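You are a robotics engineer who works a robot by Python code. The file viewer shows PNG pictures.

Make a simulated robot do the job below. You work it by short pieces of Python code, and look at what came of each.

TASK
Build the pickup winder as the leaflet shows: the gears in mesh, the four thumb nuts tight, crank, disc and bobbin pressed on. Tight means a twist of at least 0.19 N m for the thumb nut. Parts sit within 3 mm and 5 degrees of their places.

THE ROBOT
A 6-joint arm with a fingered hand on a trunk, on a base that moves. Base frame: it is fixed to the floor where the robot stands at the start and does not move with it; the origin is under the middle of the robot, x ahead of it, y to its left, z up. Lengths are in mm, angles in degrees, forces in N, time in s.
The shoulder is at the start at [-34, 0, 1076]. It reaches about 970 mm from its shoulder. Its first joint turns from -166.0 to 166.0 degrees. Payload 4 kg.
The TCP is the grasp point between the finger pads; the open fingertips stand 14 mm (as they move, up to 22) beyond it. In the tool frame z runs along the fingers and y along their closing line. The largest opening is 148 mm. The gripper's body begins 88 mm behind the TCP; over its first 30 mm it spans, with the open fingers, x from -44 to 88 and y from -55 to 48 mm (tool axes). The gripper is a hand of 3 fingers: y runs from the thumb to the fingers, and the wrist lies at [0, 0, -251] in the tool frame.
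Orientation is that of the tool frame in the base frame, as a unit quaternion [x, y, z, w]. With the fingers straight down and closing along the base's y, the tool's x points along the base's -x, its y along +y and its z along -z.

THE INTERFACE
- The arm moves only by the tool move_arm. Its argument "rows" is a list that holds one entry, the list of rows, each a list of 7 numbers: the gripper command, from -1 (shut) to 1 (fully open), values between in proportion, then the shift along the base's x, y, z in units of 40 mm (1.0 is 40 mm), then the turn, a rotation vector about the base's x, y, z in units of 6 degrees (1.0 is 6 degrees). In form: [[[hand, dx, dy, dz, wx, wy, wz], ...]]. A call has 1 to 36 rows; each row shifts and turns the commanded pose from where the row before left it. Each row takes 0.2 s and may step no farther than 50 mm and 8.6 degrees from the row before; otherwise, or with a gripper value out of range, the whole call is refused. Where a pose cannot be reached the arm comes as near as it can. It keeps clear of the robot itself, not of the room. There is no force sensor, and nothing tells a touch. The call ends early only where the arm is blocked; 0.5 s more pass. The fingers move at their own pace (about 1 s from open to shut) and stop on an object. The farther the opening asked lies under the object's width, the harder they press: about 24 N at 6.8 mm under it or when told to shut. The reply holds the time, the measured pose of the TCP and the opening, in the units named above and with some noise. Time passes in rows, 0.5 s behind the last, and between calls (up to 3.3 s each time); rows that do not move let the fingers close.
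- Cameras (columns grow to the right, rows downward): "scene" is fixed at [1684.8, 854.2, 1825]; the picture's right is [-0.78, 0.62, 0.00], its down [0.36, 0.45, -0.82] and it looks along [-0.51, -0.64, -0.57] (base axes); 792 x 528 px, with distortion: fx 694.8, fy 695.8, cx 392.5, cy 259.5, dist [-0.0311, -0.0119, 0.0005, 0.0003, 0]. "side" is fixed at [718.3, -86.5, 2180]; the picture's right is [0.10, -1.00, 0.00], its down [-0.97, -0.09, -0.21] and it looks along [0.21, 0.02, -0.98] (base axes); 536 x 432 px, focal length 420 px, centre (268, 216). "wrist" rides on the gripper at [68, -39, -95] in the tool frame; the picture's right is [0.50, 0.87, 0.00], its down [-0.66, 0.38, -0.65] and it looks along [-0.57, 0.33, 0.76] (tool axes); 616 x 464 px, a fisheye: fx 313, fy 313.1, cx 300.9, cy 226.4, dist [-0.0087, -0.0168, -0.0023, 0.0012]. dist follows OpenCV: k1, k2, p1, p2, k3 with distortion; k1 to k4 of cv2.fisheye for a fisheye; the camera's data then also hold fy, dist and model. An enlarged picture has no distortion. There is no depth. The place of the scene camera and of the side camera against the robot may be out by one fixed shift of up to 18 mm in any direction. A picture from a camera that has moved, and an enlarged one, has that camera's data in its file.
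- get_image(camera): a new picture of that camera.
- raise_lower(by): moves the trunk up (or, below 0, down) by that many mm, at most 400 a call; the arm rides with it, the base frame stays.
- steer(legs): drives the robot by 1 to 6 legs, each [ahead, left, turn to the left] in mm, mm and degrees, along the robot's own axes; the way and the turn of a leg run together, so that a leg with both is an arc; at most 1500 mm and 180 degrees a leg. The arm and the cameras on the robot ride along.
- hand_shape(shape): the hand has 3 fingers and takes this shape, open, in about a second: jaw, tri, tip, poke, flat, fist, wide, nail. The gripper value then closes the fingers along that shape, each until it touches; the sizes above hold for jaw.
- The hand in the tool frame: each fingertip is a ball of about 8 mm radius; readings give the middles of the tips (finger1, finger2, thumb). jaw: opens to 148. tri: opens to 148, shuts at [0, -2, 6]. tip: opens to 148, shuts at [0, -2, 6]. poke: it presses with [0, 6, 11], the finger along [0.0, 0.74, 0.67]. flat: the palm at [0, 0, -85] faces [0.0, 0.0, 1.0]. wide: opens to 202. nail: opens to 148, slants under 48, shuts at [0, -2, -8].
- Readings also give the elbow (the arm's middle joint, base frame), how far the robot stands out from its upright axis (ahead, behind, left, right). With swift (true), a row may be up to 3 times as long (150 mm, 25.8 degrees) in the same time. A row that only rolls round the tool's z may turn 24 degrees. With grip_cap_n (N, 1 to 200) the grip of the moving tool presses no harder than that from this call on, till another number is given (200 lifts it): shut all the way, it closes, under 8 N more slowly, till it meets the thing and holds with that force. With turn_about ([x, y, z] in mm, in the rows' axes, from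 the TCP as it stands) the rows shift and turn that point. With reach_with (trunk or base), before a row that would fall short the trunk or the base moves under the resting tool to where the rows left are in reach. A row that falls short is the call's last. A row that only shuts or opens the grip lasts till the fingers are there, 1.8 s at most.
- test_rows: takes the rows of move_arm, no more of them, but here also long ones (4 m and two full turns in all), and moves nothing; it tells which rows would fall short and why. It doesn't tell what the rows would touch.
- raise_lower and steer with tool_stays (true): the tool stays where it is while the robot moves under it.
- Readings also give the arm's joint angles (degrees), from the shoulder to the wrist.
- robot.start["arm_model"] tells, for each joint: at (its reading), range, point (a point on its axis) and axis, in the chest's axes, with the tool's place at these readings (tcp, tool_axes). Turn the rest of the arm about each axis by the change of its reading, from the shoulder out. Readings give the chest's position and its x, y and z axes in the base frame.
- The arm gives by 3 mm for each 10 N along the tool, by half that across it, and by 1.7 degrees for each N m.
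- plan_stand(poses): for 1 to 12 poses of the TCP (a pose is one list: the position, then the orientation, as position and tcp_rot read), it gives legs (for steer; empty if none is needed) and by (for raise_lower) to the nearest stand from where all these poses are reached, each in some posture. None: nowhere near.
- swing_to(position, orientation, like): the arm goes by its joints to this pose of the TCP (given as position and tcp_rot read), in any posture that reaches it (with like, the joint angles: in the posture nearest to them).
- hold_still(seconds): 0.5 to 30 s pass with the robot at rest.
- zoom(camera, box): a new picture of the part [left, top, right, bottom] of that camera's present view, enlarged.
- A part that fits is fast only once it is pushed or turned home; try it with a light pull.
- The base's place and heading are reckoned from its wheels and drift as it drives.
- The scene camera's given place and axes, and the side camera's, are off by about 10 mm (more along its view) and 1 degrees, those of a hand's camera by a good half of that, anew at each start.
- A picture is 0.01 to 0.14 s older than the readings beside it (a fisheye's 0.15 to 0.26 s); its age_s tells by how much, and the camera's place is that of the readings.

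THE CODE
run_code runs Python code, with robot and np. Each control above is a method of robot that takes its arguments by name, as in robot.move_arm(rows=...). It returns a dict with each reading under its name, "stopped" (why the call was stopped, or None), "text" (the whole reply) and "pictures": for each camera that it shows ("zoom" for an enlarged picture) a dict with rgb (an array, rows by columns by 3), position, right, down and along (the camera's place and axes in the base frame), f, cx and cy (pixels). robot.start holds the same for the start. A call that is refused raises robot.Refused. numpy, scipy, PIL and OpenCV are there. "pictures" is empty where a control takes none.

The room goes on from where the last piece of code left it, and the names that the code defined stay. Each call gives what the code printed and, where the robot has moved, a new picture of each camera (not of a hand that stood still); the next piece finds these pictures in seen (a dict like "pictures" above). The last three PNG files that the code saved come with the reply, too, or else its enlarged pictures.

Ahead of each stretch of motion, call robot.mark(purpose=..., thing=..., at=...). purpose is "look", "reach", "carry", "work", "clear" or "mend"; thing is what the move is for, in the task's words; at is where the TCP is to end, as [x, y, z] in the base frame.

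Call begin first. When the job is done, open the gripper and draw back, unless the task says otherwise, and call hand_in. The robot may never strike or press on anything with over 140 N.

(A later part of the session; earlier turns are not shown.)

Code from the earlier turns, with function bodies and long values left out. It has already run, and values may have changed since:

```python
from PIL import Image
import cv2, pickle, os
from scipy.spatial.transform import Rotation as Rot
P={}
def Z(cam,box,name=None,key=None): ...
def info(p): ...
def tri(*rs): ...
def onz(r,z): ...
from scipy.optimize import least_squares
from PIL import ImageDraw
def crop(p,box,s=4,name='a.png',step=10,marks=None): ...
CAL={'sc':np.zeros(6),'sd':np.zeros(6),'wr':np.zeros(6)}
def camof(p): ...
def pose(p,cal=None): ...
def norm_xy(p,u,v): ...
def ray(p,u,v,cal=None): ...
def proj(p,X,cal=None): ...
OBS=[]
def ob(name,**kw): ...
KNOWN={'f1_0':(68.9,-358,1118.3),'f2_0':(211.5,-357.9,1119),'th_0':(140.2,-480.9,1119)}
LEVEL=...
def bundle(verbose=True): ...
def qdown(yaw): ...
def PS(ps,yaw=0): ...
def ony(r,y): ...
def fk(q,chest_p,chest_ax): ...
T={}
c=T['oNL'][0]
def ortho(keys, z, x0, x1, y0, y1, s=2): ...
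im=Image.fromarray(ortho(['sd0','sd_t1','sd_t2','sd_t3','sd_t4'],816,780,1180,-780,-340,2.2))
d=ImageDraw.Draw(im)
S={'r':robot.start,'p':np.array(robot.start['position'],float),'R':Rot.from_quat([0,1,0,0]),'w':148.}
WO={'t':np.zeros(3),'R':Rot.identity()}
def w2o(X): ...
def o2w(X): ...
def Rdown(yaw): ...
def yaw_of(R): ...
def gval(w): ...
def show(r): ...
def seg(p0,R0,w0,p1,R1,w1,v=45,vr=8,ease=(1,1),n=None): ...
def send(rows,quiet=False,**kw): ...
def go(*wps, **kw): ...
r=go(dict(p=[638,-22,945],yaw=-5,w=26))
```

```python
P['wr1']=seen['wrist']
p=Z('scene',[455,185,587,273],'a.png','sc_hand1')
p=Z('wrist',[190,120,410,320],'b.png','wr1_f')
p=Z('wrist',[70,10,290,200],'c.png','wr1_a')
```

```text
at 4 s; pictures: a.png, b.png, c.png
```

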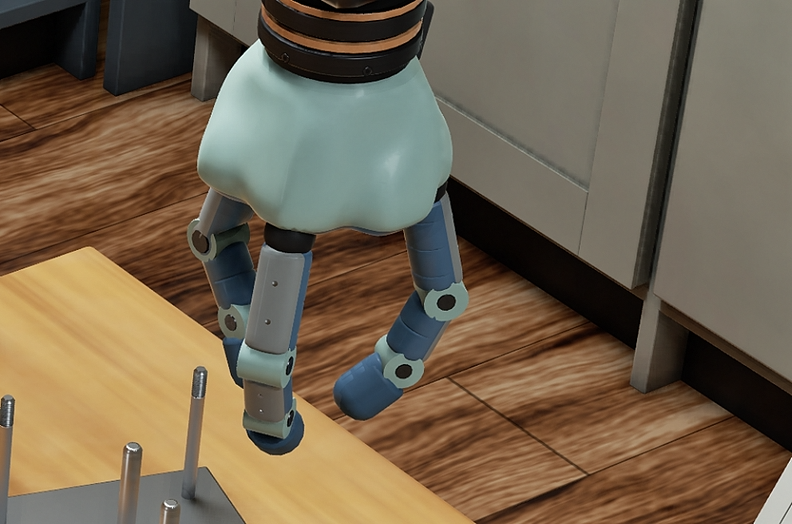

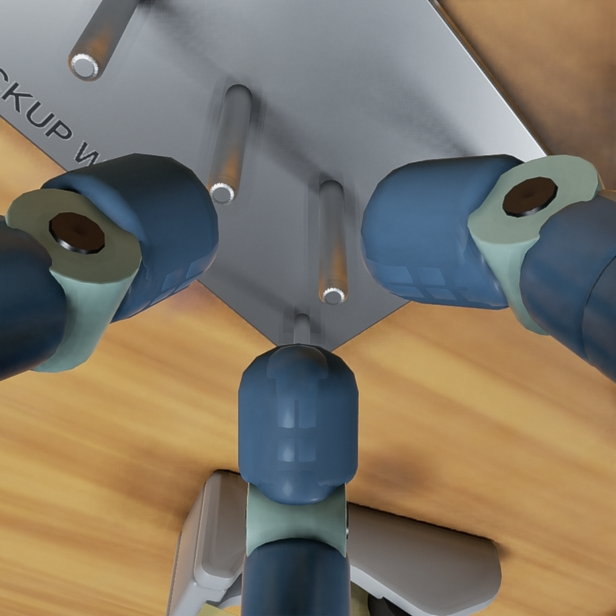

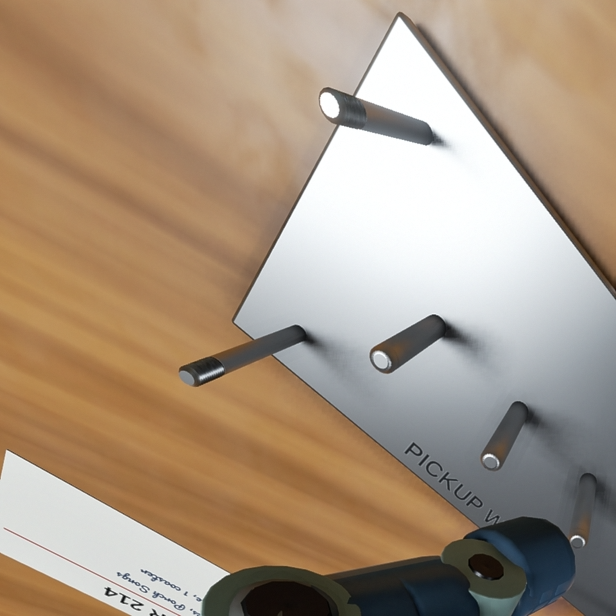

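```python
ob('studB',wr1_a=(330,105));ob('studA',wr1_a=(187,378));ob('ax1',wr1_a=(380,359));ob('ax2',wr1_a=(490,461),wr1_f=(84,67));ob('ax3',wr1_a=(578,542),wr1_f=(222,193));ob('ax4',wr1_f=(333,295))
ob('c2',wr1_a=(399,13));ob('c1',wr1_a=(233,321));ob('k1',wr1_a=(7,450))
p=Z('wrist',[70,150,250,290],None,'wr1_th'); p=Z('wrist',[340,140,520,280],None,'wr1_f1')
Image.fromarray(np.hstack([P['wr1_th']['rgb'],P['wr1_f1']['rgb']])).save('a.png')
crop(P['sc_hand1'],(170,200,490,470),3,'b.png')
print(P['wr1_th']['rgb'].shape, P['wr1']['position'],P['wr1_a']['position'],P['wr1_th']['position'])
W=bundle(False);print(CAL)
for n in ['ax1','ax2','ax3','ax4','studA','studB','studC','studD','c1','c2','k1','pink','w1','n4']: print(n,W[n],[(k,np.round(proj(k,W[n])-uv,1).tolist()) for k,m,uv in OBS if m==n])
```

```text
(616, 616, 3) [ 568.2  -54.  1038.4] [ 568.2  -54.  1038.4] [ 568.2  -54.  1038.4]
{'sc': array([-11.57,   3.35, -11.56,   0.61,   0.87,  -0.13]), 'sd': array([ 17.06,  -5.28, -20.4 ,  -0.09,  -0.06,  -0.37]), 'wr': array([ 3.13, -3.54, -0.07,  0.28, -0.51, -0.28])}
ax1 [ 634.13 -107.96  863.88] [('sc_base', [0.2, 0.1]), ('sd_base', [0.9, 0.5]), ('wr1_a', [0.2, 0.3])]
ax2 [651.62 -68.55 863.99] [('sc_base', [0.2, -0.5]), ('sd_base', [0.0, -0.3]), ('wr_base0', [-0.7, -0.3]), ('wr1_a', [0.4, 0.8]), ('wr1_f', [0.0, -0.4])]
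ax3 [668.68 -29.35 864.17] [('sc_base', [0.1, 0.6]), ('sd_base', [-0.0, 0.2]), ('wr_base0', [1.4, 0.5]), ('wr1_a', [-0.6, -0.4]), ('wr1_f', [-0.3, 0.1])]
ax4 [685.72   9.64 864.32] [('sc_base', [0.4, -0.1]), ('sd_base', [0.8, -0.1]), ('wr_base0', [0.3, -0.8]), ('wr1_f', [-0.1, 0.5])]
studA [ 660.29 -156.83  873.33] [('sc_base', [-0.2, -0.4]), ('sd_base', [0.2, -0.4]), ('wr1_a', [0.4, -0.3])]
studB [ 580.73 -121.97  873.27] [('sc_base', [1.2, 0.2]), ('sd_base', [0.3, -0.3]), ('wr1_a', [-0.3, 0.1])]
studC [739.37  23.59 873.36] [('sc_base', [0.3, 0.3]), ('sd_base', [0.3, 0.0]), ('wr_base0', [-0.2, -0.1])]
studD [659.9   58.32 873.18] [('sc_base', [-0.0, -0.1]), ('sd_base', [-0.0, 0.2]), ('wr_base0', [-0.0, 0.6])]
c1 [ 667.26 -180.47  808.06] [('sc_base', [0.9, -0.4]), ('sd_base', [-0.5, -1.1]), ('wr_base0', [-0.3, -0.2]), ('wr1_a', [-0.4, 0.0])]
c2 [ 558.43 -132.64  808.1 ] [('sc_base', [-0.7, -0.7]), ('sd_base', [-0.5, -0.3]), ('wr_base0', [-0.3, -0.0]), ('wr1_a', [0.5, -0.2])]
k1 [ 778.5  -287.76  797.49] [('wr_tray0', [0.0, 0.1]), ('sc_corner', [-0.8, 0.1]), ('sd_card', [-0.8, -0.4]), ('wr1_a', [0.1, -2.0])]
pink [ 909.03 -413.37  819.84] [('sc_t2', [0.2, 0.0]), ('sd_t2', [0.2, -0.2])]
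w1 [ 901.74 -452.94  810.15] [('wr_tray1', [-0.2, -0.0]), ('sc_t2', [-0.1, 0.0]), ('sd_t2', [-0.4, 0.1])]
n4 [ 826.27 -711.62  814.8 ] [('sc_t1', [0.1, 0.3]), ('sd_t3', [0.2, -0.0])]
at 4 s; pictures: a.png, b.png
```

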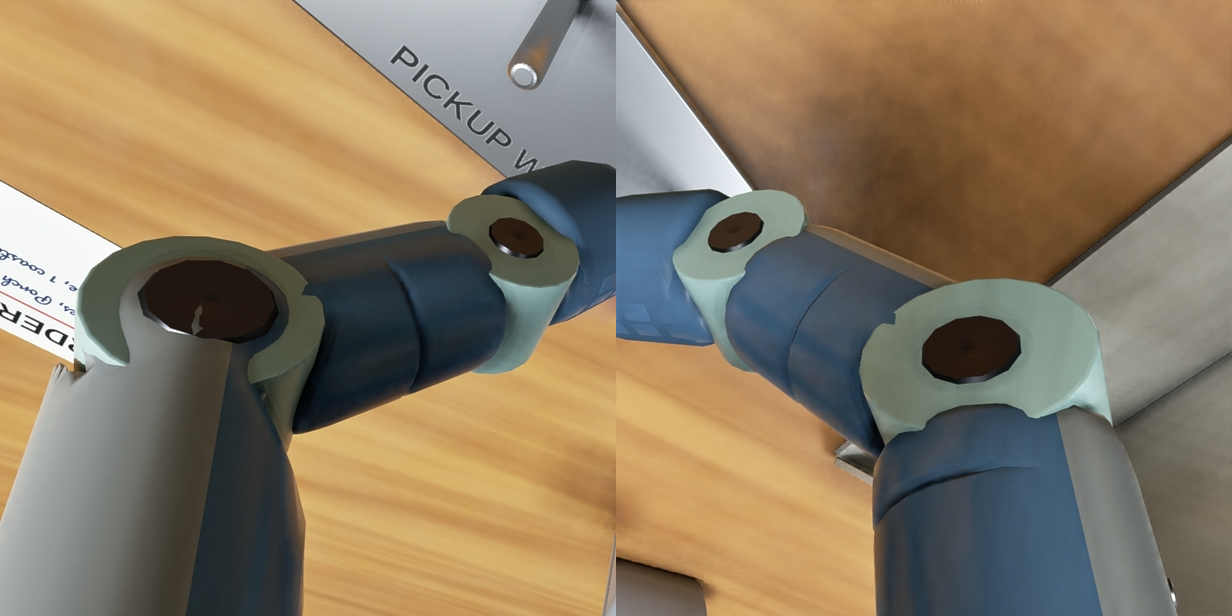

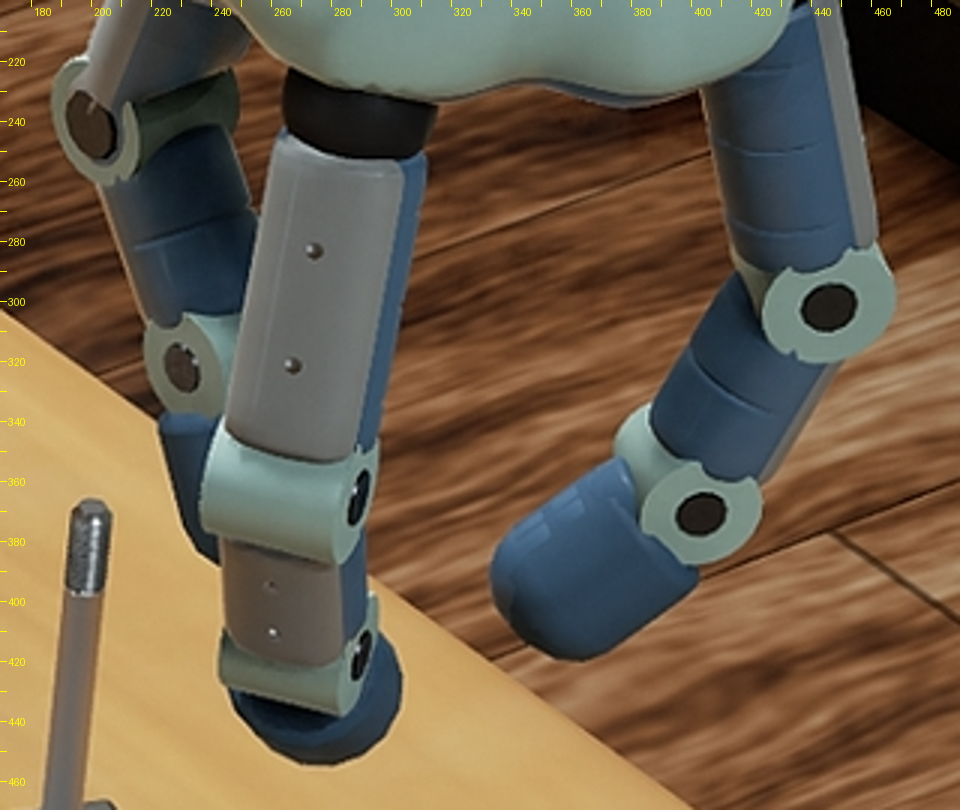

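```python
POSE={'h0':(np.array(robot.start['position'],float),Rot.from_quat(robot.start['tcp_rot'])),'h1':(np.array(S['r']['position'],float),Rot.from_quat(S['r']['tcp_rot']))}
FANG={'f1':30,'f2':150,'th':270}
HOBS=[('sc_hand1','h1','f1',0,(445.5,302)),('sc_hand1','h1','f1',1,(403,371)),('sc_hand1','h1','th',0,(199.5,240.5)),('sc_hand1','h1','th',1,(230,322)),
('sc_hand1','h1','f2',0,(289,365)),('sc_hand1','h1','f2',1,(290.3,418)),
('wr1_th','h1','th',0,(211,297)),('wr1_th','h1','th',1,(517,237)),('wr1_f1','h1','f1',0,(354,347)),('wr1_f1','h1','f1',1,(119,231)),
('sc_hand0','h0','f1',0,(466,350)),('sc_hand0','h0','f1',1,(476,404)),('sc_hand0','h0','th',0,(244,323)),('sc_hand0','h0','th',1,(223,371)),
('wr0','h0','th',0,(63,214)),('wr0','h0','th',1,(89,137)),('wr0','h0','f1',0,(525,216)),('wr0','h0','f1',1,(502,137))]
def jointpt(k,h,f,j,x,cal):
    a=np.radians(FANG[f]); e=np.array([np.cos(a),np.sin(a),0]); t=np.array([-np.sin(a),np.cos(a),0])
    i={'h0':0,'h1':4}[h]+2*j; c=x[i]*e+[0,0,x[i+1]]; hw=x[8+j+(2 if f=='th' else 0)]
    p0,R=POSE[h]; o,_=pose(P[k],cal); s=np.sign(np.dot(R.inv().apply(o-p0),t))
    return p0+R.apply(c+s*hw*t)
def bundle2():
    names=sorted({n for _,n,_ in OBS}); ix={n:i for i,n in enumerate(names)}
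    X0=[W[n] if n in W else tri(*[ray(k,*uv) for k,m,uv in OBS if m==n])[0] for n in names]
    keys=sorted({k for k,_,_ in OBS})
    grp={k:([ix[n] for kk,n,_ in OBS if kk==k],np.array([uv for kk,_,uv in OBS if kk==k],float)) for k in keys}
    def res(x):
        cal={'sc':x[:6],'sd':x[6:12],'wr':x[12:18]}; X=x[30:].reshape(-1,3); r=[]
        for k in keys:
            i,uv=grp[k]; r.append((proj(k,X[i],cal)-uv).ravel()/1.0)
        for k,h,f,j,uv in HOBS: r.append((proj(k,jointpt(k,h,f,j,x[18:30],cal),cal)-uv)/(2.0 if k[:3]=='wr1' else 1.0))
        r.append(x[:18]/np.array([15,15,18,1,1,1]*2+[4,4,4,.6,.6,.6]))
        for n,v in KNOWN.items(): r.append((X[ix[n]]-v)/1.5)
        for L in LEVEL:
            z=X[[ix[n] for n in L],2]; r.append((z-z.mean())/0.3)
        return np.concatenate(r)
    s=least_squares(res,np.concatenate([CAL['sc'],CAL['sd'],CAL['wr'],[70,-45,82,-12,50,-38,38,-10,9,9,9,9],np.ravel(X0)]),loss='soft_l1')
    CAL.update(sc=s.x[:6],sd=s.x[6:12],wr=s.x[12:18]); X=s.x[30:].reshape(-1,3)
    print(CAL,s.cost,'hand',s.x[18:30])
    for k,h,f,j,uv in HOBS: print(k,f,j,proj(k,jointpt(k,h,f,j,s.x[18:30],CAL))-uv,end='; ')
    return {n:X[ix[n]] for n in names},s.x[18:30]
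W,HX=bundle2();print()
for n in W: print(n,W[n],end='; ')
def circ(c,r,n=60,R=None):
    t=np.linspace(0,2*np.pi,n,endpoint=False); v=np.stack([r*np.cos(t),r*np.sin(t),0*t],-1)
    return np.asarray(c)+(R.apply(v) if R is not None else v)
def ball(p,c,r):
    o,_=pose(p if isinstance(p,dict) else P[p]); d=(c-o)/np.linalg.norm(c-o); R,_=Rot.align_vectors([d],[[0,0,1]]); return circ(c,r,40,R)
p0,R=POSE['h1']; tips=[p0+R.apply([21.6*np.cos(np.radians(a)),21.6*np.sin(np.radians(a)),5.7]) for a in FANG.values()]
crop(P['sc_hand1'],(200,330,440,470),4,'a.png',marks=np.vstack([proj('sc_hand1',ball('sc_hand1',c,8)) for c in tips]))
crop(P['wr1_f'],(100,120,520,520),2,'b.png',step=0,marks=np.vstack([proj('wr1_f',ball('wr1_f',c,8)) for c in tips]))
```

```text
{'sc': array([-15.31,  -3.52, -14.54,   0.41,   0.95,  -0.03]), 'sd': array([ 18.49,  -0.42, -22.46,   0.24,  -0.14,  -0.33]), 'wr': array([ 3.02, -0.42,  0.54,  0.22, -0.56, -0.34])} 101.21803244720928 hand [ 68.03 -47.44  80.81 -13.71  53.31 -41.25  37.62  -8.79   9.13   7.92   9.7    4.01]
sc_hand1 f1 0 [ 4.81 -2.1 ]; sc_hand1 f1 1 [-3.02 -1.  ]; sc_hand1 th 0 [-0.47 -1.28]; sc_hand1 th 1 [-1.06  0.16]; sc_hand1 f2 0 [-0.48  0.49]; sc_hand1 f2 1 [-0.35 -2.54]; wr1_th th 0 [14.53  2.77]; wr1_th th 1 [-35.95 -15.91]; wr1_f1 f1 0 [ 0.32 -3.04]; wr1_f1 f1 1 [-11.17  -0.84]; sc_hand0 f1 0 [0.25 0.46]; sc_hand0 f1 1 [2.39 3.47]; sc_hand0 th 0 [-2.57 -1.01]; sc_hand0 th 1 [2.23 0.93]; wr0 th 0 [ 1.82 -0.57]; wr0 th 1 [ 0.33 10.24]; wr0 f1 0 [0.36 1.06]; wr0 f1 1 [1.33 0.19]; 
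ax1 [ 636.64 -106.82  866.4 ]; ax2 [654.06 -67.56 866.47]; ax3 [671.05 -28.52 866.64]; ax4 [688.03  10.33 866.83]; b1 [1065.81 -461.98  816.84]; b2 [1051.65 -502.02  819.53]; b3 [1037.79 -542.47  821.95]; b4 [1023.56 -582.22  824.61]; bA [1117.85 -443.52  812.87]; bB [1036.51 -414.85  817.39]; bC [1053.16 -629.87  823.51]; bD [ 971.58 -600.75  828.16]; blue [1147.15 -554.08  849.24]; bob [ 901.83 -721.86  817.47]; c1 [ 669.93 -179.29  810.56]; c2 [ 561.33 -131.48  810.51]; c3 [656.21  83.8  810.77]; c4 [764.55  36.26 810.75]; crankhub [1162.1  -472.63  816.96]; disc [ 890.62 -529.33  830.78]; f1_0 [  67.31 -356.14 1118.85]; f2_0 [ 211.63 -357.81 1118.57]; g1 [ 874.71 -471.41  855.34]; g2 [ 881.19 -416.3   855.32]; g3 [ 929.97 -477.51  855.41]; g4 [ 936.35 -422.6   855.48]; green [ 879.29 -626.82  835.29]; k1 [ 781.13 -286.29  800.35]; k2 [ 824.72 -166.79  800.28]; k3 [ 896.59 -192.88  800.36]; k4 [ 852.25 -312.45  800.32]; knob [1148.7  -511.46  837.84]; n1 [1141.11 -595.63  817.91]; n2 [1133.59 -659.51  817.98]; n3 [ 940.58 -688.62  817.95]; n4 [ 828.5  -709.26  817.89]; orange [1088.08 -725.77  845.44]; peg1 [1025.74 -483.83  815.13]; peg3 [1008.58 -628.23  815.16]; pink [ 911.35 -412.11  822.93]; purple [1157.81 -441.67  833.76]; red [ 998.1  -707.8   878.88]; studA [ 662.78 -155.56  875.82]; studB [ 583.45 -120.7   875.79]; studC [741.71  24.22 875.96]; studD [662.31  59.01 875.72]; tc [ 459.14 -307.05  800.1 ]; th_0 [ 141.03 -481.75 1118.8 ]; w1 [ 904.09 -451.61  813.29]; w2 [ 871.09 -380.47  813.56];
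at 4 s; pictures: a.png, b.png
```

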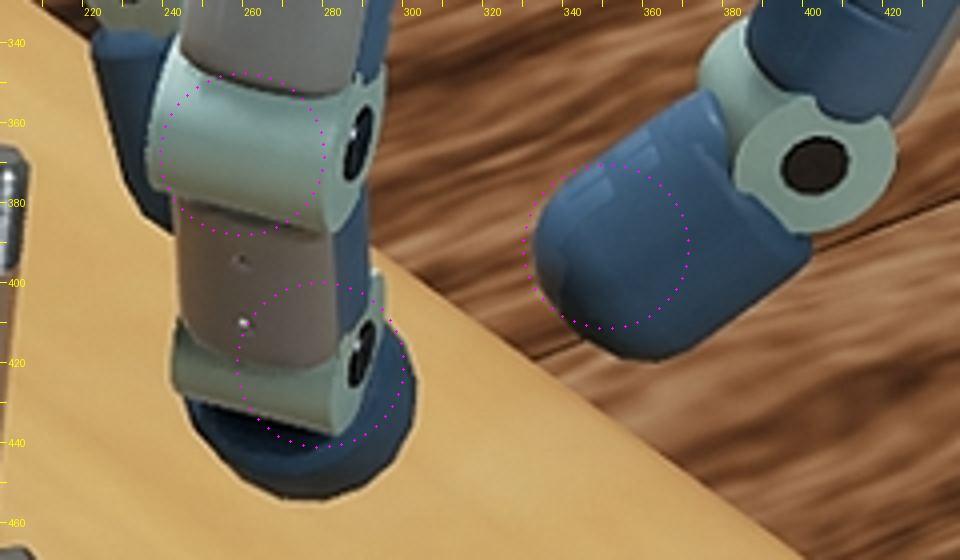

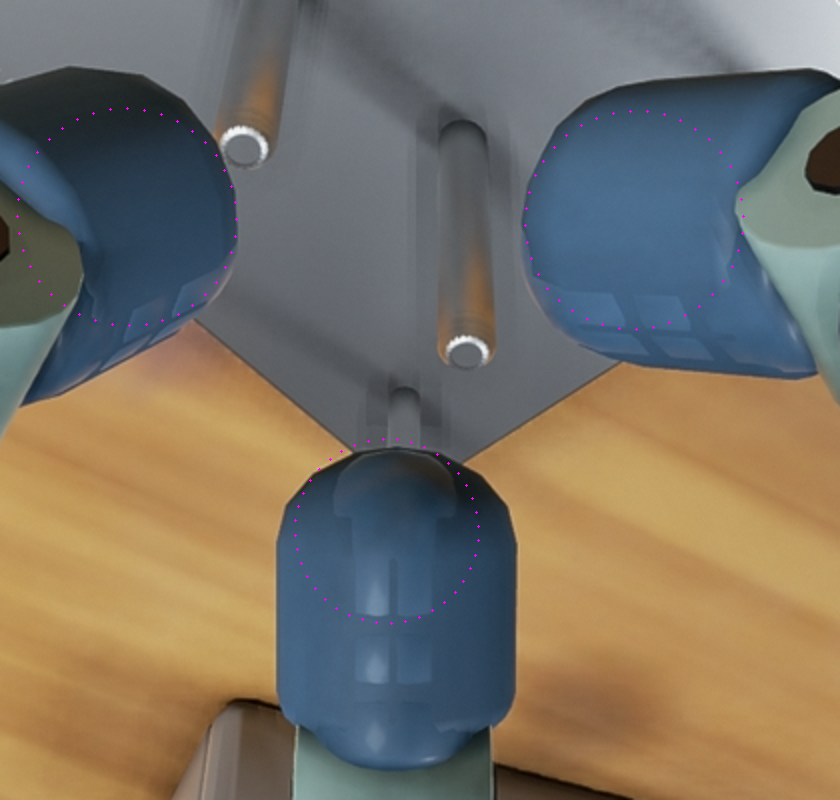

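```python
def jointpt(k,h,f,j,x,cal):
    a=np.radians(FANG[f]); e=np.array([np.cos(a),np.sin(a),0]); t=np.array([-np.sin(a),np.cos(a),0])
    i={'h0':0,'h1':4}[h]+2*j+(8 if f=='th' else 0); c=x[i]*e+[0,0,x[i+1]]; hw=x[16+j+(2 if f=='th' else 0)]
    p0,R=POSE[h]; o,_=pose(P[k],cal); s=np.sign(np.dot(R.inv().apply(o-p0),t))
    return p0+R.apply(c+s*hw*t)
def bundle2():
    names=sorted({n for _,n,_ in OBS}); ix={n:i for i,n in enumerate(names)}
    X0=[W[n] if n in W else tri(*[ray(k,*uv) for k,m,uv in OBS if m==n])[0] for n in names]
    keys=sorted({k for k,_,_ in OBS})
    grp={k:([ix[n] for kk,n,_ in OBS if kk==k],np.array([uv for kk,_,uv in OBS if kk==k],float)) for k in keys}
    def res(x):
        cal={'sc':x[:6],'sd':x[6:12],'wr':x[12:18]}; X=x[38:].reshape(-1,3); r=[]
        for k in keys:
            i,uv=grp[k]; r.append((proj(k,X[i],cal)-uv).ravel()/1.0)
        for k,h,f,j,uv in HOBS: r.append((proj(k,jointpt(k,h,f,j,x[18:38],cal),cal)-uv)/(2.0 if k[:3]=='wr1' else 1.0))
        r.append(x[:18]/np.array([15,15,18,1,1,1]*2+[4,4,4,.6,.6,.6]))
        for n,v in KNOWN.items(): r.append((X[ix[n]]-v)/1.5)
        for L in LEVEL:
            z=X[[ix[n] for n in L],2]; r.append((z-z.mean())/0.3)
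        return np.concatenate(r)
    s=least_squares(res,np.concatenate([CAL['sc'],CAL['sd'],CAL['wr'],[70,-45,82,-12,50,-38,38,-10]*2+[9,9,9,9],np.ravel(X0)]),loss='soft_l1')
    CAL.update(sc=s.x[:6],sd=s.x[6:12],wr=s.x[12:18]); X=s.x[38:].reshape(-1,3)
    print(CAL,s.cost,'hand',s.x[18:38])
    for k,h,f,j,uv in HOBS: print(k,f,j,proj(k,jointpt(k,h,f,j,s.x[18:38],CAL))-uv,end='; ')
    return {n:X[ix[n]] for n in names},s.x[18:38]
W,HX=bundle2();print()
for n in W: print(n,W[n],end='; ')
crop(P['sc_hand1'],(200,330,440,470),3,'a.png',marks=np.vstack([proj('sc_hand1',ball('sc_hand1',c,8)) for c in tips]))
crop(P['wr1_f'],(100,120,520,520),1,'b.png',step=0,marks=np.vstack([proj('wr1_f',ball('wr1_f',c,8)) for c in tips]))
```

```text
{'sc': array([-11.67,  -4.88, -13.11,   0.39,   0.84,  -0.05]), 'sd': array([ 16.2 ,  -1.45, -21.52,   0.17,  -0.04,  -0.36]), 'wr': array([ 2.44, -0.27,  0.12,  0.2 , -0.51, -0.31])} 46.65073278913055 hand [ 67.65 -47.6   79.13 -15.41  52.73 -41.94  38.65  -9.79  70.49 -45.71  81.85 -14.24  55.92 -39.04  33.36 -13.49   9.45   8.52   6.35   7.33]
sc_hand1 f1 0 [ 3.29 -1.18]; sc_hand1 f1 1 [-0.27 -0.39]; sc_hand1 th 0 [ 0.51 -0.13]; sc_hand1 th 1 [ 0.19 -0.68]; sc_hand1 f2 0 [0.02 0.47]; sc_hand1 f2 1 [-0.26 -0.91]; wr1_th th 0 [-0.1  -0.31]; wr1_th th 1 [ 0.58 -0.97]; wr1_f1 f1 0 [-1.06  0.07]; wr1_f1 f1 1 [-0.19 -4.98]; sc_hand0 f1 0 [1.62 0.4 ]; sc_hand0 f1 1 [2.19 1.09]; sc_hand0 th 0 [-0.59 -0.37]; sc_hand0 th 1 [-1.41  0.73]; wr0 th 0 [0.29 0.01]; wr0 th 1 [-0.02  1.41]; wr0 f1 0 [-0.27  0.37]; wr0 f1 1 [-0.2   2.68]; 
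ax1 [ 636.47 -106.97  867.23]; ax2 [653.85 -67.83 867.35]; ax3 [670.78 -28.86 867.54]; ax4 [687.74   9.98 867.66]; b1 [1065.27 -461.87  817.26]; b2 [1051.15 -501.92  819.92]; b3 [1037.38 -542.37  822.37]; b4 [1023.2  -582.15  825.01]; bA [1117.22 -443.39  813.32]; bB [1035.95 -414.71  817.9 ]; bC [1052.82 -629.82  823.87]; bD [ 971.28 -600.72  828.53]; blue [1146.66 -553.84  849.7 ]; bob [ 901.67 -722.07  817.67]; c1 [ 669.76 -179.33  811.34]; c2 [ 561.34 -131.59  811.31]; c3 [655.85  83.52 811.65]; c4 [763.91  36.05 811.55]; crankhub [1161.48 -472.48  817.36]; disc [ 890.32 -529.3   831.12]; f1_0 [  67.86 -356.93 1118.8 ]; f2_0 [ 212.03 -358.31 1118.63]; g1 [ 874.37 -471.37  855.76]; g2 [ 880.8  -416.25  855.77]; g3 [ 929.58 -477.43  855.83]; g4 [ 935.91 -422.53  855.93]; green [ 879.08 -626.89  835.6 ]; k1 [ 780.81 -286.15  800.96]; k2 [ 824.19 -166.87  800.91]; k3 [ 895.98 -192.91  800.98]; k4 [ 851.81 -312.45  800.93]; knob [1148.15 -511.24  838.31]; n1 [1140.66 -595.56  818.22]; n2 [1133.23 -659.47  818.28]; n3 [ 940.38 -688.72  818.23]; n4 [ 828.37 -709.47  818.16]; orange [1087.84 -725.73  845.76]; peg1 [1025.27 -483.73  815.59]; peg3 [1008.28 -628.23  815.49]; pink [ 910.93 -412.04  823.44]; purple [1157.14 -441.51  834.2 ]; red [ 997.91 -707.73  879.22]; studA [ 662.56 -155.58  876.65]; studB [ 583.46 -120.84  876.65]; studC [741.28  24.1  876.85]; studD [661.98  58.81 876.6 ]; tc [ 459.21 -307.23  800.71]; th_0 [ 141.57 -482.38 1118.76]; w1 [ 903.7  -451.57  813.73]; w2 [ 870.68 -380.45  814.08];
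at 4 s; pictures: a.png, b.png
```

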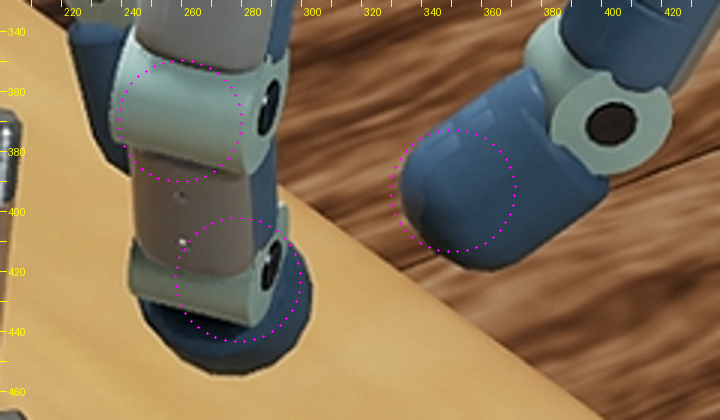

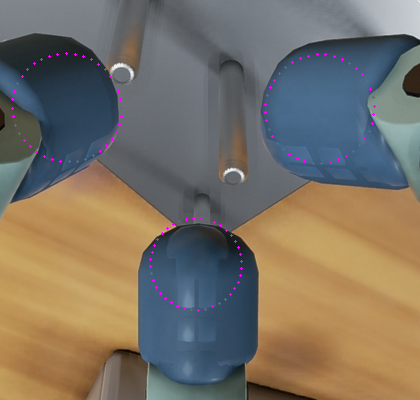

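```python
def steer(legs):
    r0=S['r']; r=robot.steer(legs=legs); S['r']=r
    S['p']=np.array(r['position'],float); 
    Rm=Rot.from_quat(r['tcp_rot']); 
    dy=r['robot x, y, heading'][2]-r0['robot x, y, heading'][2]
    S['R']=Rot.from_euler('z',dy,degrees=True)*S['R']
    print(r['text']); return r
r=steer([[275,-385,0]])
```

```text
time_s: 11.1
position: [853.5, -335.6, 944.4]
tcp_rot: [0.046, 0.999, 0.001, 0.002]
width: 27.3
shape: jaw
fingertips: [[18.5, 10.1, 4.4], [-17.5, 11.3, 5.3], [0.2, -21.0, 5.9]]
joint angles: [1.9, 46.3, 0.0, 50.3, 0.5, 73.8, -86.7]
elbow: [511.3, -324.6, 1259.4]
trunk travel left (down, up): [-228.0, 88.0]
robot x, y, heading: [215.2, -313.8, -0.1]
stands out: [701.0, 301.0, 358.0, 260.0]
chest position: [150.2, -315.3, 1080.6]
chest axes: [[0.986, 0.001, -0.1669], [-0.001, 1.0, 0.0], [0.1669, 0.0002, 0.986]]
stopped in leg 1: the robot was blocked (the scanner: something stands in the base's way); the commanded pose is now the measured one
at 11 s; pictures: scene, wrist, side
```

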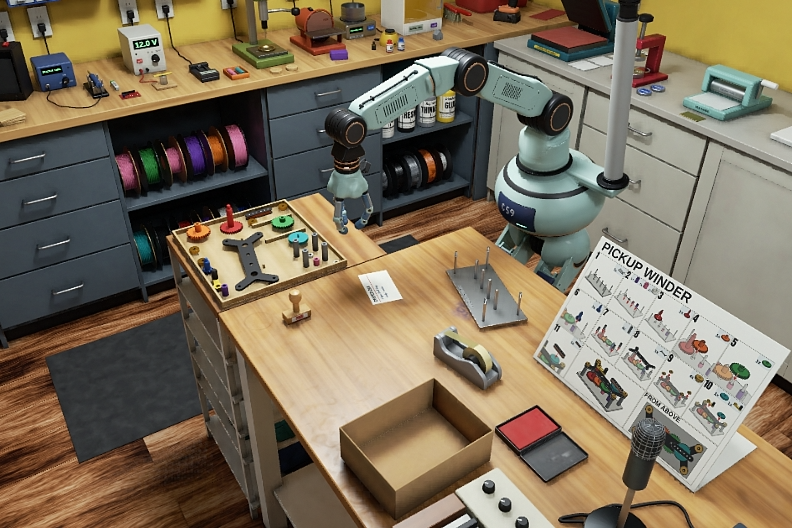

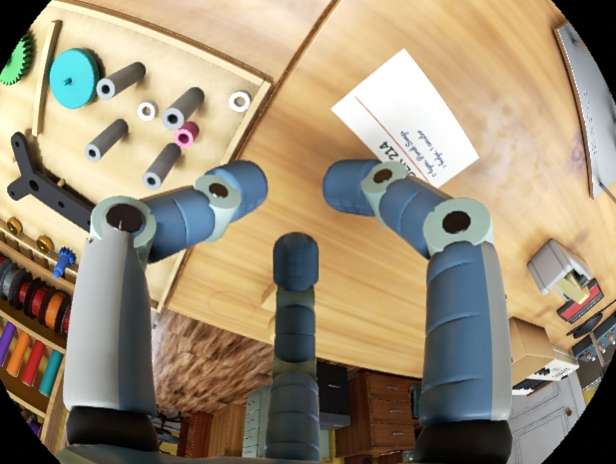

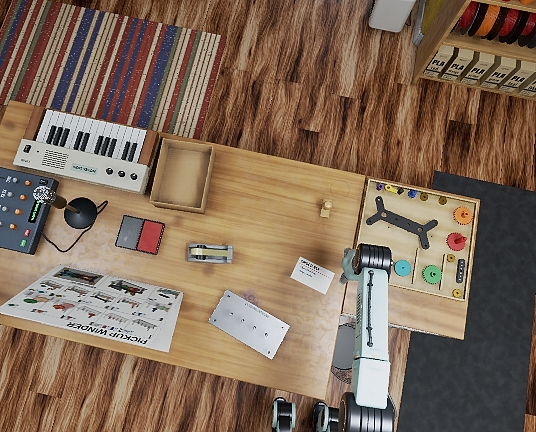

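```python
_pose0=pose
def pose(p,cal=None):
    o,R=_pose0(p,cal)
    if 'WO' in p: o=p['WO']['R'].apply(o)+p['WO']['t']; R=p['WO']['R'].as_matrix()@R
    return o,R
def Z(cam,box,name=None,key=None):
    p=robot.zoom(camera=cam,box=[int(round(b)) for b in box])['pictures']['zoom']
    if cam=='wrist': p['WO']=WO
    if name: Image.fromarray(p['rgb']).save(name)
    if key: P[key]=p
    return p
def Wr():
    p=robot.get_image(camera='wrist')['pictures']['wrist']; p['WO']=WO; return p
def setWO(x,piv,base):
    dR=Rot.from_rotvec(np.radians(x[3:6])); WO['R']=dR*base[0]; WO['t']=dR.apply(base[1]-piv)+piv+x[:3]
def locate(obs,sig=(50,50,1,0.1,0.1,3)):
    # obs: (picture, world point, (u,v)); corrects WO
    base=(WO['R'],WO['t'].copy()); piv=o2w(S['r']['position'])
    def res(x):
        setWO(x,piv,base)
        return np.concatenate([proj(p,W[X] if isinstance(X,str) else X)-uv for p,X,uv in obs]+[x/np.array(sig)])
    s=least_squares(res,np.zeros(6),loss='soft_l1'); r=res(s.x)
    print('corr',s.x,'res',r[:-6].reshape(-1,2).round(1).tolist()); return s.x
p=seen['wrist'];p['WO']=WO
locate([(p,n,uv) for n,uv in dict(w2=(239,101),w1=(146,111),g1=(105,88),g2=(172,118),g3=(92,153),g4=(152,181),pink=(184,139),k4=(331,106),k1=(404,48),k2=(479,157)).items()],sig=(50,50,5,1,1,3))
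print('base world',o2w(S['r']['robot x, y, heading'][:2]+[0]))
print('leg',onz(ray('wr_corner',465,213),0),onz(ray('wr_corner',490,230),0),onz(ray('wr_corner',444,245),0),'cartleg',onz(ray('wr_corner',130,180),0))
print('basket rim',tri(ray('sd_corner',263,211),ray('wr_corner',259,256)))
for uv in [(300,107),(380,195),(345,130),(255,122)]: print('basket foot',onz(ray('wr_corner',*uv),0))
for uv in [(367,211),(263,107),(272,314)]: print('rim',onz(ray('sd_corner',*uv),275))
for n,uv in dict(cartA=(343,313),cartB=(464,339),cartC=(480,199)).items(): print(n,onz(ray('sd0',*uv),801))
for uv in [(380,226),(140,303),(270,262)]: print('counter foot',uv,onz(ray('sc0',*uv),0))
p=Z('scene',[470,110,660,300],'a.png','sc_body2')
```

```text
corr [ 6.32 -1.01  0.02  0.04 -0.04 -0.28] res [[0.1, 0.3], [0.4, -0.0], [-0.2, 0.4], [0.4, -0.1], [-0.1, 0.0], [-0.7, -0.2], [-0.3, -1.3], [0.3, 2.1], [-0.1, 0.0], [0.2, -0.7]]
base world [ 222.26 -310.98   -0.38]
leg [ 478.73 -282.15    0.  ] [ 482.33 -236.82    0.  ] [ 538.45 -287.32    0.  ] cartleg [ 683.83 -734.05    0.  ]
basket rim (array([ 563.34, -505.16,  260.8 ]), [5.8433825514258215, 5.843382551425752])
basket foot [ 464.68 -550.42    0.  ]
basket foot [ 518.71 -404.55    0.  ]
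basket foot [ 461.02 -484.46    0.  ]
basket foot [ 514.8 -598.8    0. ]
rim [ 577.44 -632.8   275.  ]
rim [ 696.22 -488.54  275.  ]
rim [ 436.92 -515.61  275.  ]
cartA [ 727.26 -347.63  801.  ]
cartB [ 685.98 -738.97  801.  ]
cartC [1157.88 -792.4   801.  ]
counter foot (380, 226) [ -144.8 -1484.7     0. ]
counter foot (140, 303) [ 1048.78 -1631.42     0.  ]
counter foot (270, 262) [  452.7  -1552.34     0.  ]
at 11 s; pictures: a.png
```

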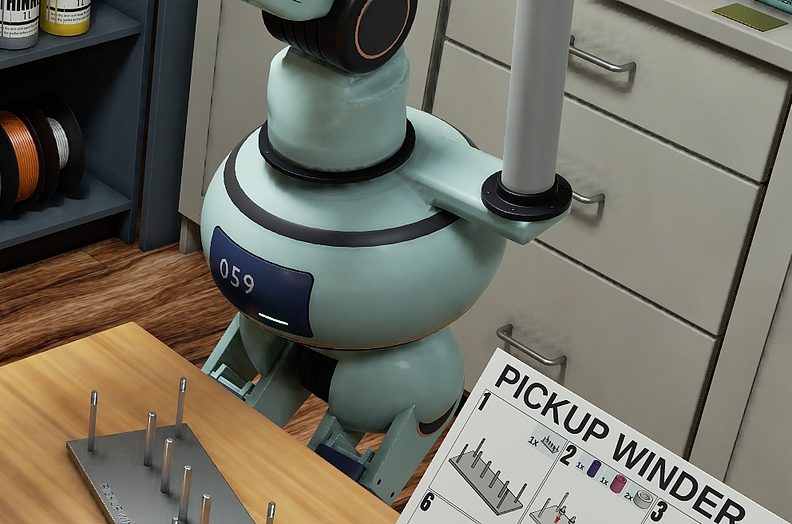

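```python
def steer(legs,**kw):
    r0=S['r']; r=robot.steer(legs=legs,**kw); S['r']=r
    S['p']=np.array(r['position'],float); S['R']=Rot.from_quat(r['tcp_rot'])
    show(r); print('  chest',r['chest position'],'out',r['stands out']); return r
r=steer([[0,0,110]],tool_stays=True)
```

```text
t 26.9 pos [852.7, -318.3, 944.6] cmd [ 852.7 -318.3  944.6] rot err [0. 0. 0.] yaw -3.67 w 27.3 stopped None
  tips [[18.5, 10.1, 4.4], [-17.5, 11.3, 5.3], [0.2, -21.0, 5.9]] q [110.5, 49.9, 0.0, 68.2, 10.1, 65.7, -89.6] base [212.3, -313.3, 111.4]
  chest [239.3, -373.3, 1080.6] out [260.0, 301.0, 358.0, 657.0]
at 27 s; pictures: scene, wrist, side
```

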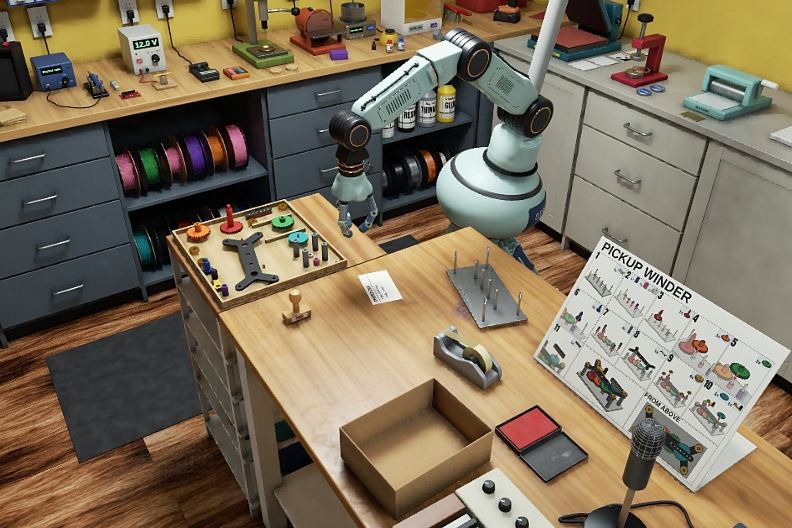

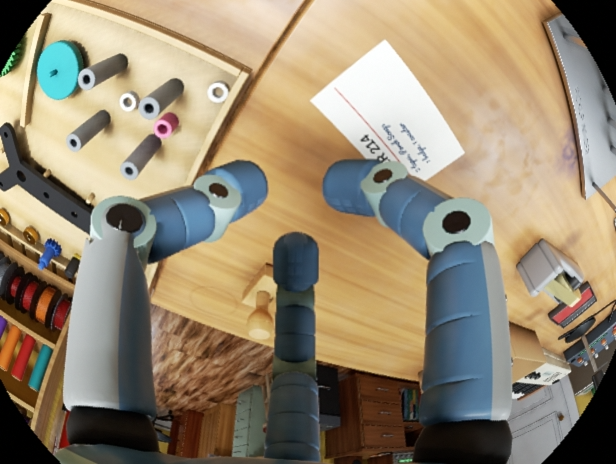

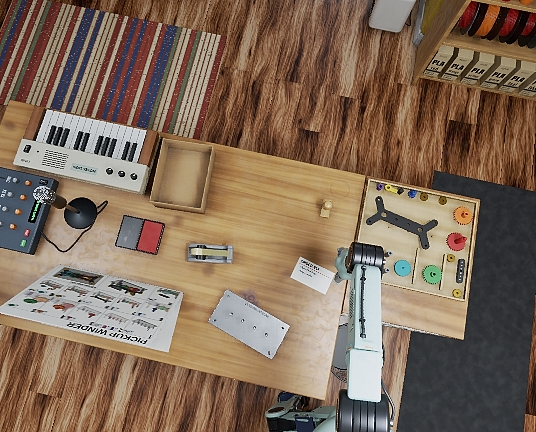

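```python
p=seen['wrist'];p['WO']=WO
locate([(p,n,uv) for n,uv in dict(w2=(218,92),w1=(129,101),g1=(88,78),g2=(150,108),g3=(75,143),g4=(127,171),pink=(163,129),k4=(310,100),k1=(386,40),k2=(464,152)).items()],sig=(50,50,5,1,1,3))
print('base world',o2w(S['r']['robot x, y, heading'][:2]+[0]))
from scipy.ndimage import map_coordinates, gaussian_filter1d
def edges(p,uv,nrm,k):
    im=p.setdefault('_f',cv2.GaussianBlur(p['rgb'].astype(np.float32),(0,0),0.8))
    s=np.arange(-k-1,k+1.01,0.25); Q=uv[:,None,:]+s[None,:,None]*nrm[:,None,:]
    v=np.stack([map_coordinates(im[...,c],[Q[...,1],Q[...,0]],order=1,mode='nearest') for c in range(3)],-1)
    g=np.linalg.norm(gaussian_filter1d(v,2,axis=1,order=1),axis=-1)*4
    gw=g*np.exp(-0.5*(s/(k*1.0))**2); gw[:,:4]=0; gw[:,-4:]=0
    i=gw.argmax(1); j=np.arange(len(i))
    for _ in range(4):
        i=np.clip(i,1,len(s)-2); i=i+(g[j,i+1]>g[j,i]).astype(int)-((g[j,i-1]>g[j,i])&(g[j,i+1]<=g[j,i])).astype(int)
    i=np.clip(i,1,len(s)-2); a,b,c=g[j,i-1],g[j,i],g[j,i+1]; den=a-2*b+c
    off=np.clip(np.where(np.abs(den)>1e-6,0.5*(a-c)/np.where(den==0,1,den),0),-1,1)
    h,w=im.shape[:2]; ok=(uv[:,0]>k)&(uv[:,0]<w-k)&(uv[:,1]>k)&(uv[:,1]<h-k)&(np.abs(s[i])<k)
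    return uv+(s[i]+off*.25)[:,None]*nrm, b*ok
def efit(model,x0,sig,ks=(8,5,3,2),thr=2.5,draw=None):
    # model(x) -> list of (picture, Nx3 curve points in order)
    x=np.array(x0,float); x0=x.copy(); sig=np.array(sig,float)
    for k in ks:
        E=[]
        for p,C in model(x):
            uv=proj(p,C); t=np.gradient(uv,axis=0); t/=np.linalg.norm(t,axis=1)[:,None]+1e-9; n=np.stack([t[:,1],-t[:,0]],1)
            e,g=edges(p,uv,n,k); E.append((e,n,np.clip(g/10,0,1)*(g>thr)))
        def res(x): return np.concatenate([((proj(p,C)-e)*n).sum(1)*w for (p,C),(e,n,w) in zip(model(x),E)]+[(x-x0)/sig])
        s=least_squares(res,x,loss='cauchy',f_scale=max(0.5,k/4),x_scale=np.minimum(sig,1)); x=s.x
    d=np.concatenate([np.abs(((proj(p,C)-e)*n).sum(1))[w>0] for (p,C),(e,n,w) in zip(model(x),E)])
    tot=sum(len(w) for _,_,w in E)
    return x,'inl %d/%d med %.2f'%((d<1).sum(),tot,np.median(d) if len(d) else -1)
def overlay(p,curves,name='a.png',s=1,box=None,col=(255,0,255)):
    h,w=p['rgb'].shape[:2]; box=box or (0,0,w,h)
    im=Image.fromarray(p['rgb']).crop(box); im=im.resize((im.width*s,im.height*s),Image.BICUBIC); d=ImageDraw.Draw(im)
    for C in curves:
        for u,v in proj(p,np.atleast_2d(C)):
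            X=(u-box[0]+.5)*s-.5;Y=(v-box[1]+.5)*s-.5; d.rectangle([round(X),round(Y),round(X)+(s>1),round(Y)+(s>1)],fill=col)
    if name: im.save(name)
    return im
pz=Z('wrist',[70,50,240,190],None,'wr3')
for n,ro,ri in [('w1',8,4.3),('w2',8,4.3),('pink',8,4.3),('g1',8,3.3),('g2',8,3.3),('g3',8,3.3),('g4',8,3.3)]:
    x,q=efit(lambda x:[(P[k],circ(x[:3],x[3])) for k in('wr3','sd_t2','sc_t2')],[*W[n],ro],[3,3,3,1],ks=(5,3,2))
    print(n,x,x[:3]-W[n],q)
overlay(pz,[circ(W[n],8) for n in ['w1','w2','pink','g1','g2','g3','g4']],'a.png')
```

```text
corr [-0.47 -0.32  1.52  0.16 -0.13 -0.04] res [[0.0, 0.5], [-0.3, 0.9], [-1.0, 0.6], [-0.1, -0.5], [-0.8, -0.6], [2.9, -0.7], [0.4, -0.6], [0.9, 0.3], [-0.7, 0.1], [0.2, 0.2]]
base world [ 221.09 -307.7    -0.31]
w1 [ 904.42 -452.71  813.57    8.05] [ 0.72 -1.14 -0.16] inl 108/180 med 0.43
w2 [ 870.84 -380.65  813.93    7.89] [ 0.16 -0.2  -0.15] inl 140/180 med 0.50
pink [ 911.33 -412.32  823.85    7.73] [ 0.4  -0.27  0.41] inl 129/180 med 0.51
g1 [ 875.14 -472.02  855.81    8.07] [ 0.77 -0.65  0.05] inl 110/180 med 0.56
g2 [ 881.26 -416.27  855.99    7.96] [ 0.46 -0.02  0.23] inl 135/180 med 0.34
g3 [ 930.14 -478.2   856.24    8.08] [ 0.57 -0.77  0.41] inl 99/180 med 0.63
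g4 [ 936.29 -422.57  856.19    7.92] [ 0.38 -0.05  0.27] inl 138/180 med 0.40
at 27 s; pictures: a.png
```

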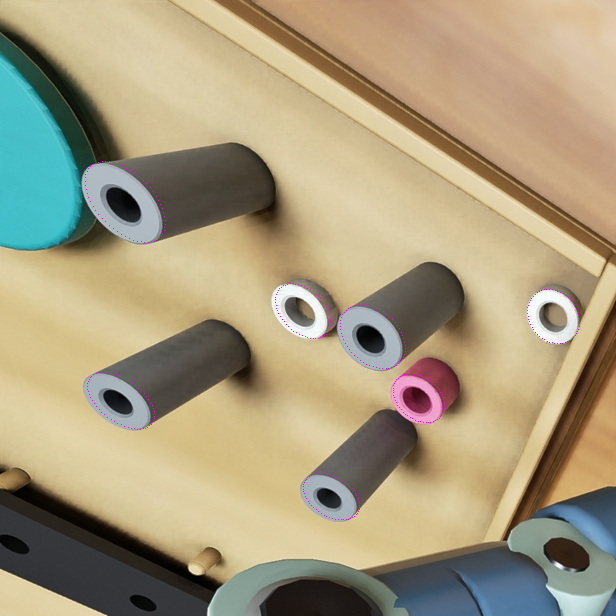

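```python
FL=806.9
for k,(a_,b_) in dict(oNL=(('sc_t2',642,415.5),('sd_t2',37,289)),oFL=(('sc_t3',338,401),('sd_t1',51,41)),oFR=(('sc_t1',44,214),('sd_t4',467,131)),oNR=(('sc_t1',716,27),('sd_t3',394,428)),d1f=(('sc_t1',600,265),('sd_t3',112,109)),d2f=(('sc_t1',522,177),('sd_t3',271,145))).items():
    W[k]=onz(ray(*b_),FL+12.3); print(k,W[k],tri(ray(*a_),ray(*b_))[0])
W['d1n']=onz(ray('sd_t3',81,322),FL+12);W['d2n']=onz(ray('sd_t3',245,359),FL+12)
def wallbox(a,b,off,hw=2.7,top=FL+12.3):
    a=a[:2];b=b[:2];L=np.linalg.norm(b-a);e=(b-a)/L;n=np.array([-e[1],e[0]]); return ('box',(a+b)/2+n*off,e,L/2,hw,top)
WALLS={'wL':wallbox(W['oNL'],W['oFL'],-2.7),'wF':wallbox(W['oFL'],W['oFR'],-2.7),'wR':wallbox(W['oFR'],W['oNR'],-2.7),'wN':wallbox(W['oNR'],W['oNL'],-2.7),
 'd1':wallbox(W['d1n'],W['d1f'],0,5.2),'d2':wallbox(W['d2n'],W['d2f'],0,5.2)}
def cyl(c,r,top=None): return ('cyl',np.array(c[:2]),r,c[2] if top is None else top)
OB={n:cyl(W[n],8) for n in ['g1','g2','g3','g4','w1','w2','pink','purple']}
OB.update({n:cyl(W[n],14.3) for n in ['n1','n2','n3','n4']})
OB['disc']=cyl(W['disc'],27.5,FL+17); OB.update(WALLS)
def sdf(o,X):
    if o[0]=='cyl': dr=np.linalg.norm(X[...,:2]-o[1],axis=-1)-o[2]; dz=X[...,2]-o[3]
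    else:
        q=X[...,:2]-o[1]; a=np.abs(q@o[2])-o[3]; b=np.abs(q@np.array([-o[2][1],o[2][0]]))-o[4]
        dr=np.hypot(np.maximum(a,0),np.maximum(b,0))+np.minimum(np.maximum(a,b),0); dz=X[...,2]-o[5]
    return np.hypot(np.maximum(dr,0),np.maximum(dz,0))+np.minimum(np.maximum(dr,dz),0)
def handballs(w):
    r=w/2+8; t=(r-21.6)/(82-21.6); out=[]
    for f,a in FANG.items():
        if f=='th': J=np.array([[38,-88],[56,-39],[33.4,-13.5],[21.6,5.7]])*(1-t)+t*np.array([[38,-88],[70.5,-45.7],[81.9,-14.2],[82,5.7]])
        else: J=np.array([[38,-88],[52.7,-42],[38.7,-9.8],[21.6,5.7]])*(1-t)+t*np.array([[38,-88],[67.6,-47.6],[79.1,-15.4],[82,5.7]])
        e=np.array([np.cos(np.radians(a)),np.sin(np.radians(a))])
        for i,rad in[(0,10),(1,9.5)]:
            for s in np.linspace(0,1,7): q=J[i]*(1-s)+J[i+1]*s; out.append([*(q[0]*e),q[1],rad])
        u=(J[2]-J[3])/np.linalg.norm(J[2]-J[3])
        out.append([*(J[3][0]*e),J[3][1],8.3])
        for s in (3,6,9,12,15): q=J[3]+u*s+[1,1]; out.append([*(q[0]*e),q[1],10.5])
    return np.array(out)
def clear(p,R,w,skip=(),obs=None,up=(0,10,20,30,45)):
    B=handballs(w); X=np.asarray(p)+R.apply(B[:,:3]); X=X[None]+np.array([[0,0,u] for u in up])[:,None,:]
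    d={k:(sdf(o,X)-B[:,3]).min() for k,o in (obs or OB).items() if k not in skip}; k=min(d,key=d.get); return round(d[k],1),k
def search(n,z,w,offs=(0,),yaws=range(-60,60,3),wc=16,obs=None,c=None):
    c=W[n] if c is None else c; res=[]
    for y in yaws:
        for o in offs:
            for a in (range(0,360,30) if o else [0]):
                d=np.array([o*np.cos(np.radians(a)),o*np.sin(np.radians(a)),0]); p=np.array([c[0],c[1],z])+d
                c1=clear(p,Rdown(y),w,skip=[n],obs=obs); c2=clear(p,Rdown(y),wc,skip=[n],obs=obs)
                res.append((min(c1,c2),y,o,a))
    for o in offs: print(n,'off',o,sorted([r for r in res if r[2]==o],reverse=True)[:3])
search('pink',825,24,(0,2,4)); search('w1',821,24,(0,2,4))
```

```text
oNL [ 846.64 -363.59  819.2 ] [ 846.89 -363.83  819.14]
oFL [1185.49 -402.76  819.2 ] [1186.31 -403.45  819.74]
oFR [1141.97 -777.99  819.2 ] [1142.02 -778.18  818.53]
oNR [ 803.71 -737.23  819.2 ] [ 804.02 -738.55  816.67]
d1f [ 962.42 -580.77  819.2 ] [ 962.86 -581.38  818.13]
d2f [ 951.32 -669.05  819.2 ] [ 952.11 -670.09  818.02]
pink off 0 [((np.float64(1.4), 'g2'), -3, 0, 0), ((np.float64(1.2), 'g4'), -6, 0, 0), ((np.float64(0.2), 'g4'), -9, 0, 0)]
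pink off 2 [((np.float64(3.4), 'w1'), -3, 2, 60), ((np.float64(3.1), 'g4'), -6, 2, 90), ((np.float64(3.1), 'g2'), -3, 2, 90)]
pink off 4 [((np.float64(4.9), 'g4'), -3, 4, 60), ((np.float64(4.8), 'w1'), -6, 4, 90), ((np.float64(4.8), 'g2'), -3, 4, 90)]
w1 off 0 [((np.float64(-4.0), 'g4'), -6, 0, 0), ((np.float64(-4.5), 'g2'), -9, 0, 0), ((np.float64(-6.2), 'g4'), -3, 0, 0)]
w1 off 2 [((np.float64(-2.1), 'g4'), -6, 2, 300), ((np.float64(-2.2), 'g4'), -6, 2, 270), ((np.float64(-2.5), 'g2'), -9, 2, 240)]
w1 off 4 [((np.float64(-0.4), 'g4'), -6, 4, 270), ((np.float64(-0.5), 'g2'), -9, 4, 240), ((np.float64(-0.8), 'g2'), -6, 4, 300)]
at 27 s; pictures: none, as the robot has not moved
```

```python
pk=np.array([911.2,-412.3,823.6]);W['pink']=pk
tg=np.array([pk[0]+0.6,pk[1]+2.8,825])
print(clear(tg,Rdown(-4),27.3),clear(tg,Rdown(-4),27.3,skip=['pink']))
S['w']=26
r=go(dict(p=[tg[0]-3,tg[1]+5,905],yaw=-4),dict(p=[tg[0],tg[1],874],v=25))
print(o2w(r['position']))
p=Z('wrist',[150,40,450,300],None,'wr4')
overlay(p,[circ(W[n],8) for n in ['w1','w2','pink','g1','g2','g3','g4']]+[circ([tg[0],tg[1],pk[2]],1,8)],'a.png')
```

```text
(np.float64(2.6), 'w1') (np.float64(2.6), 'w1')
t 28.6 pos [906.7, -408.1, 873.2] cmd [ 906.15 -408.13  872.6 ] rot err [-0.01  0.3   0.01] yaw -3.67 w 27.3 stopped None
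  tips [[18.5, 10.1, 4.4], [-17.5, 11.3, 5.3], [0.2, -21.0, 5.9]] q [117.0, 66.9, 0.0, 49.0, 8.9, 69.2, -95.3] base [212.3, -313.3, 111.4]
[ 912.35 -409.48  874.6 ]
at 29 s; pictures: scene, wrist, side, a.png
```

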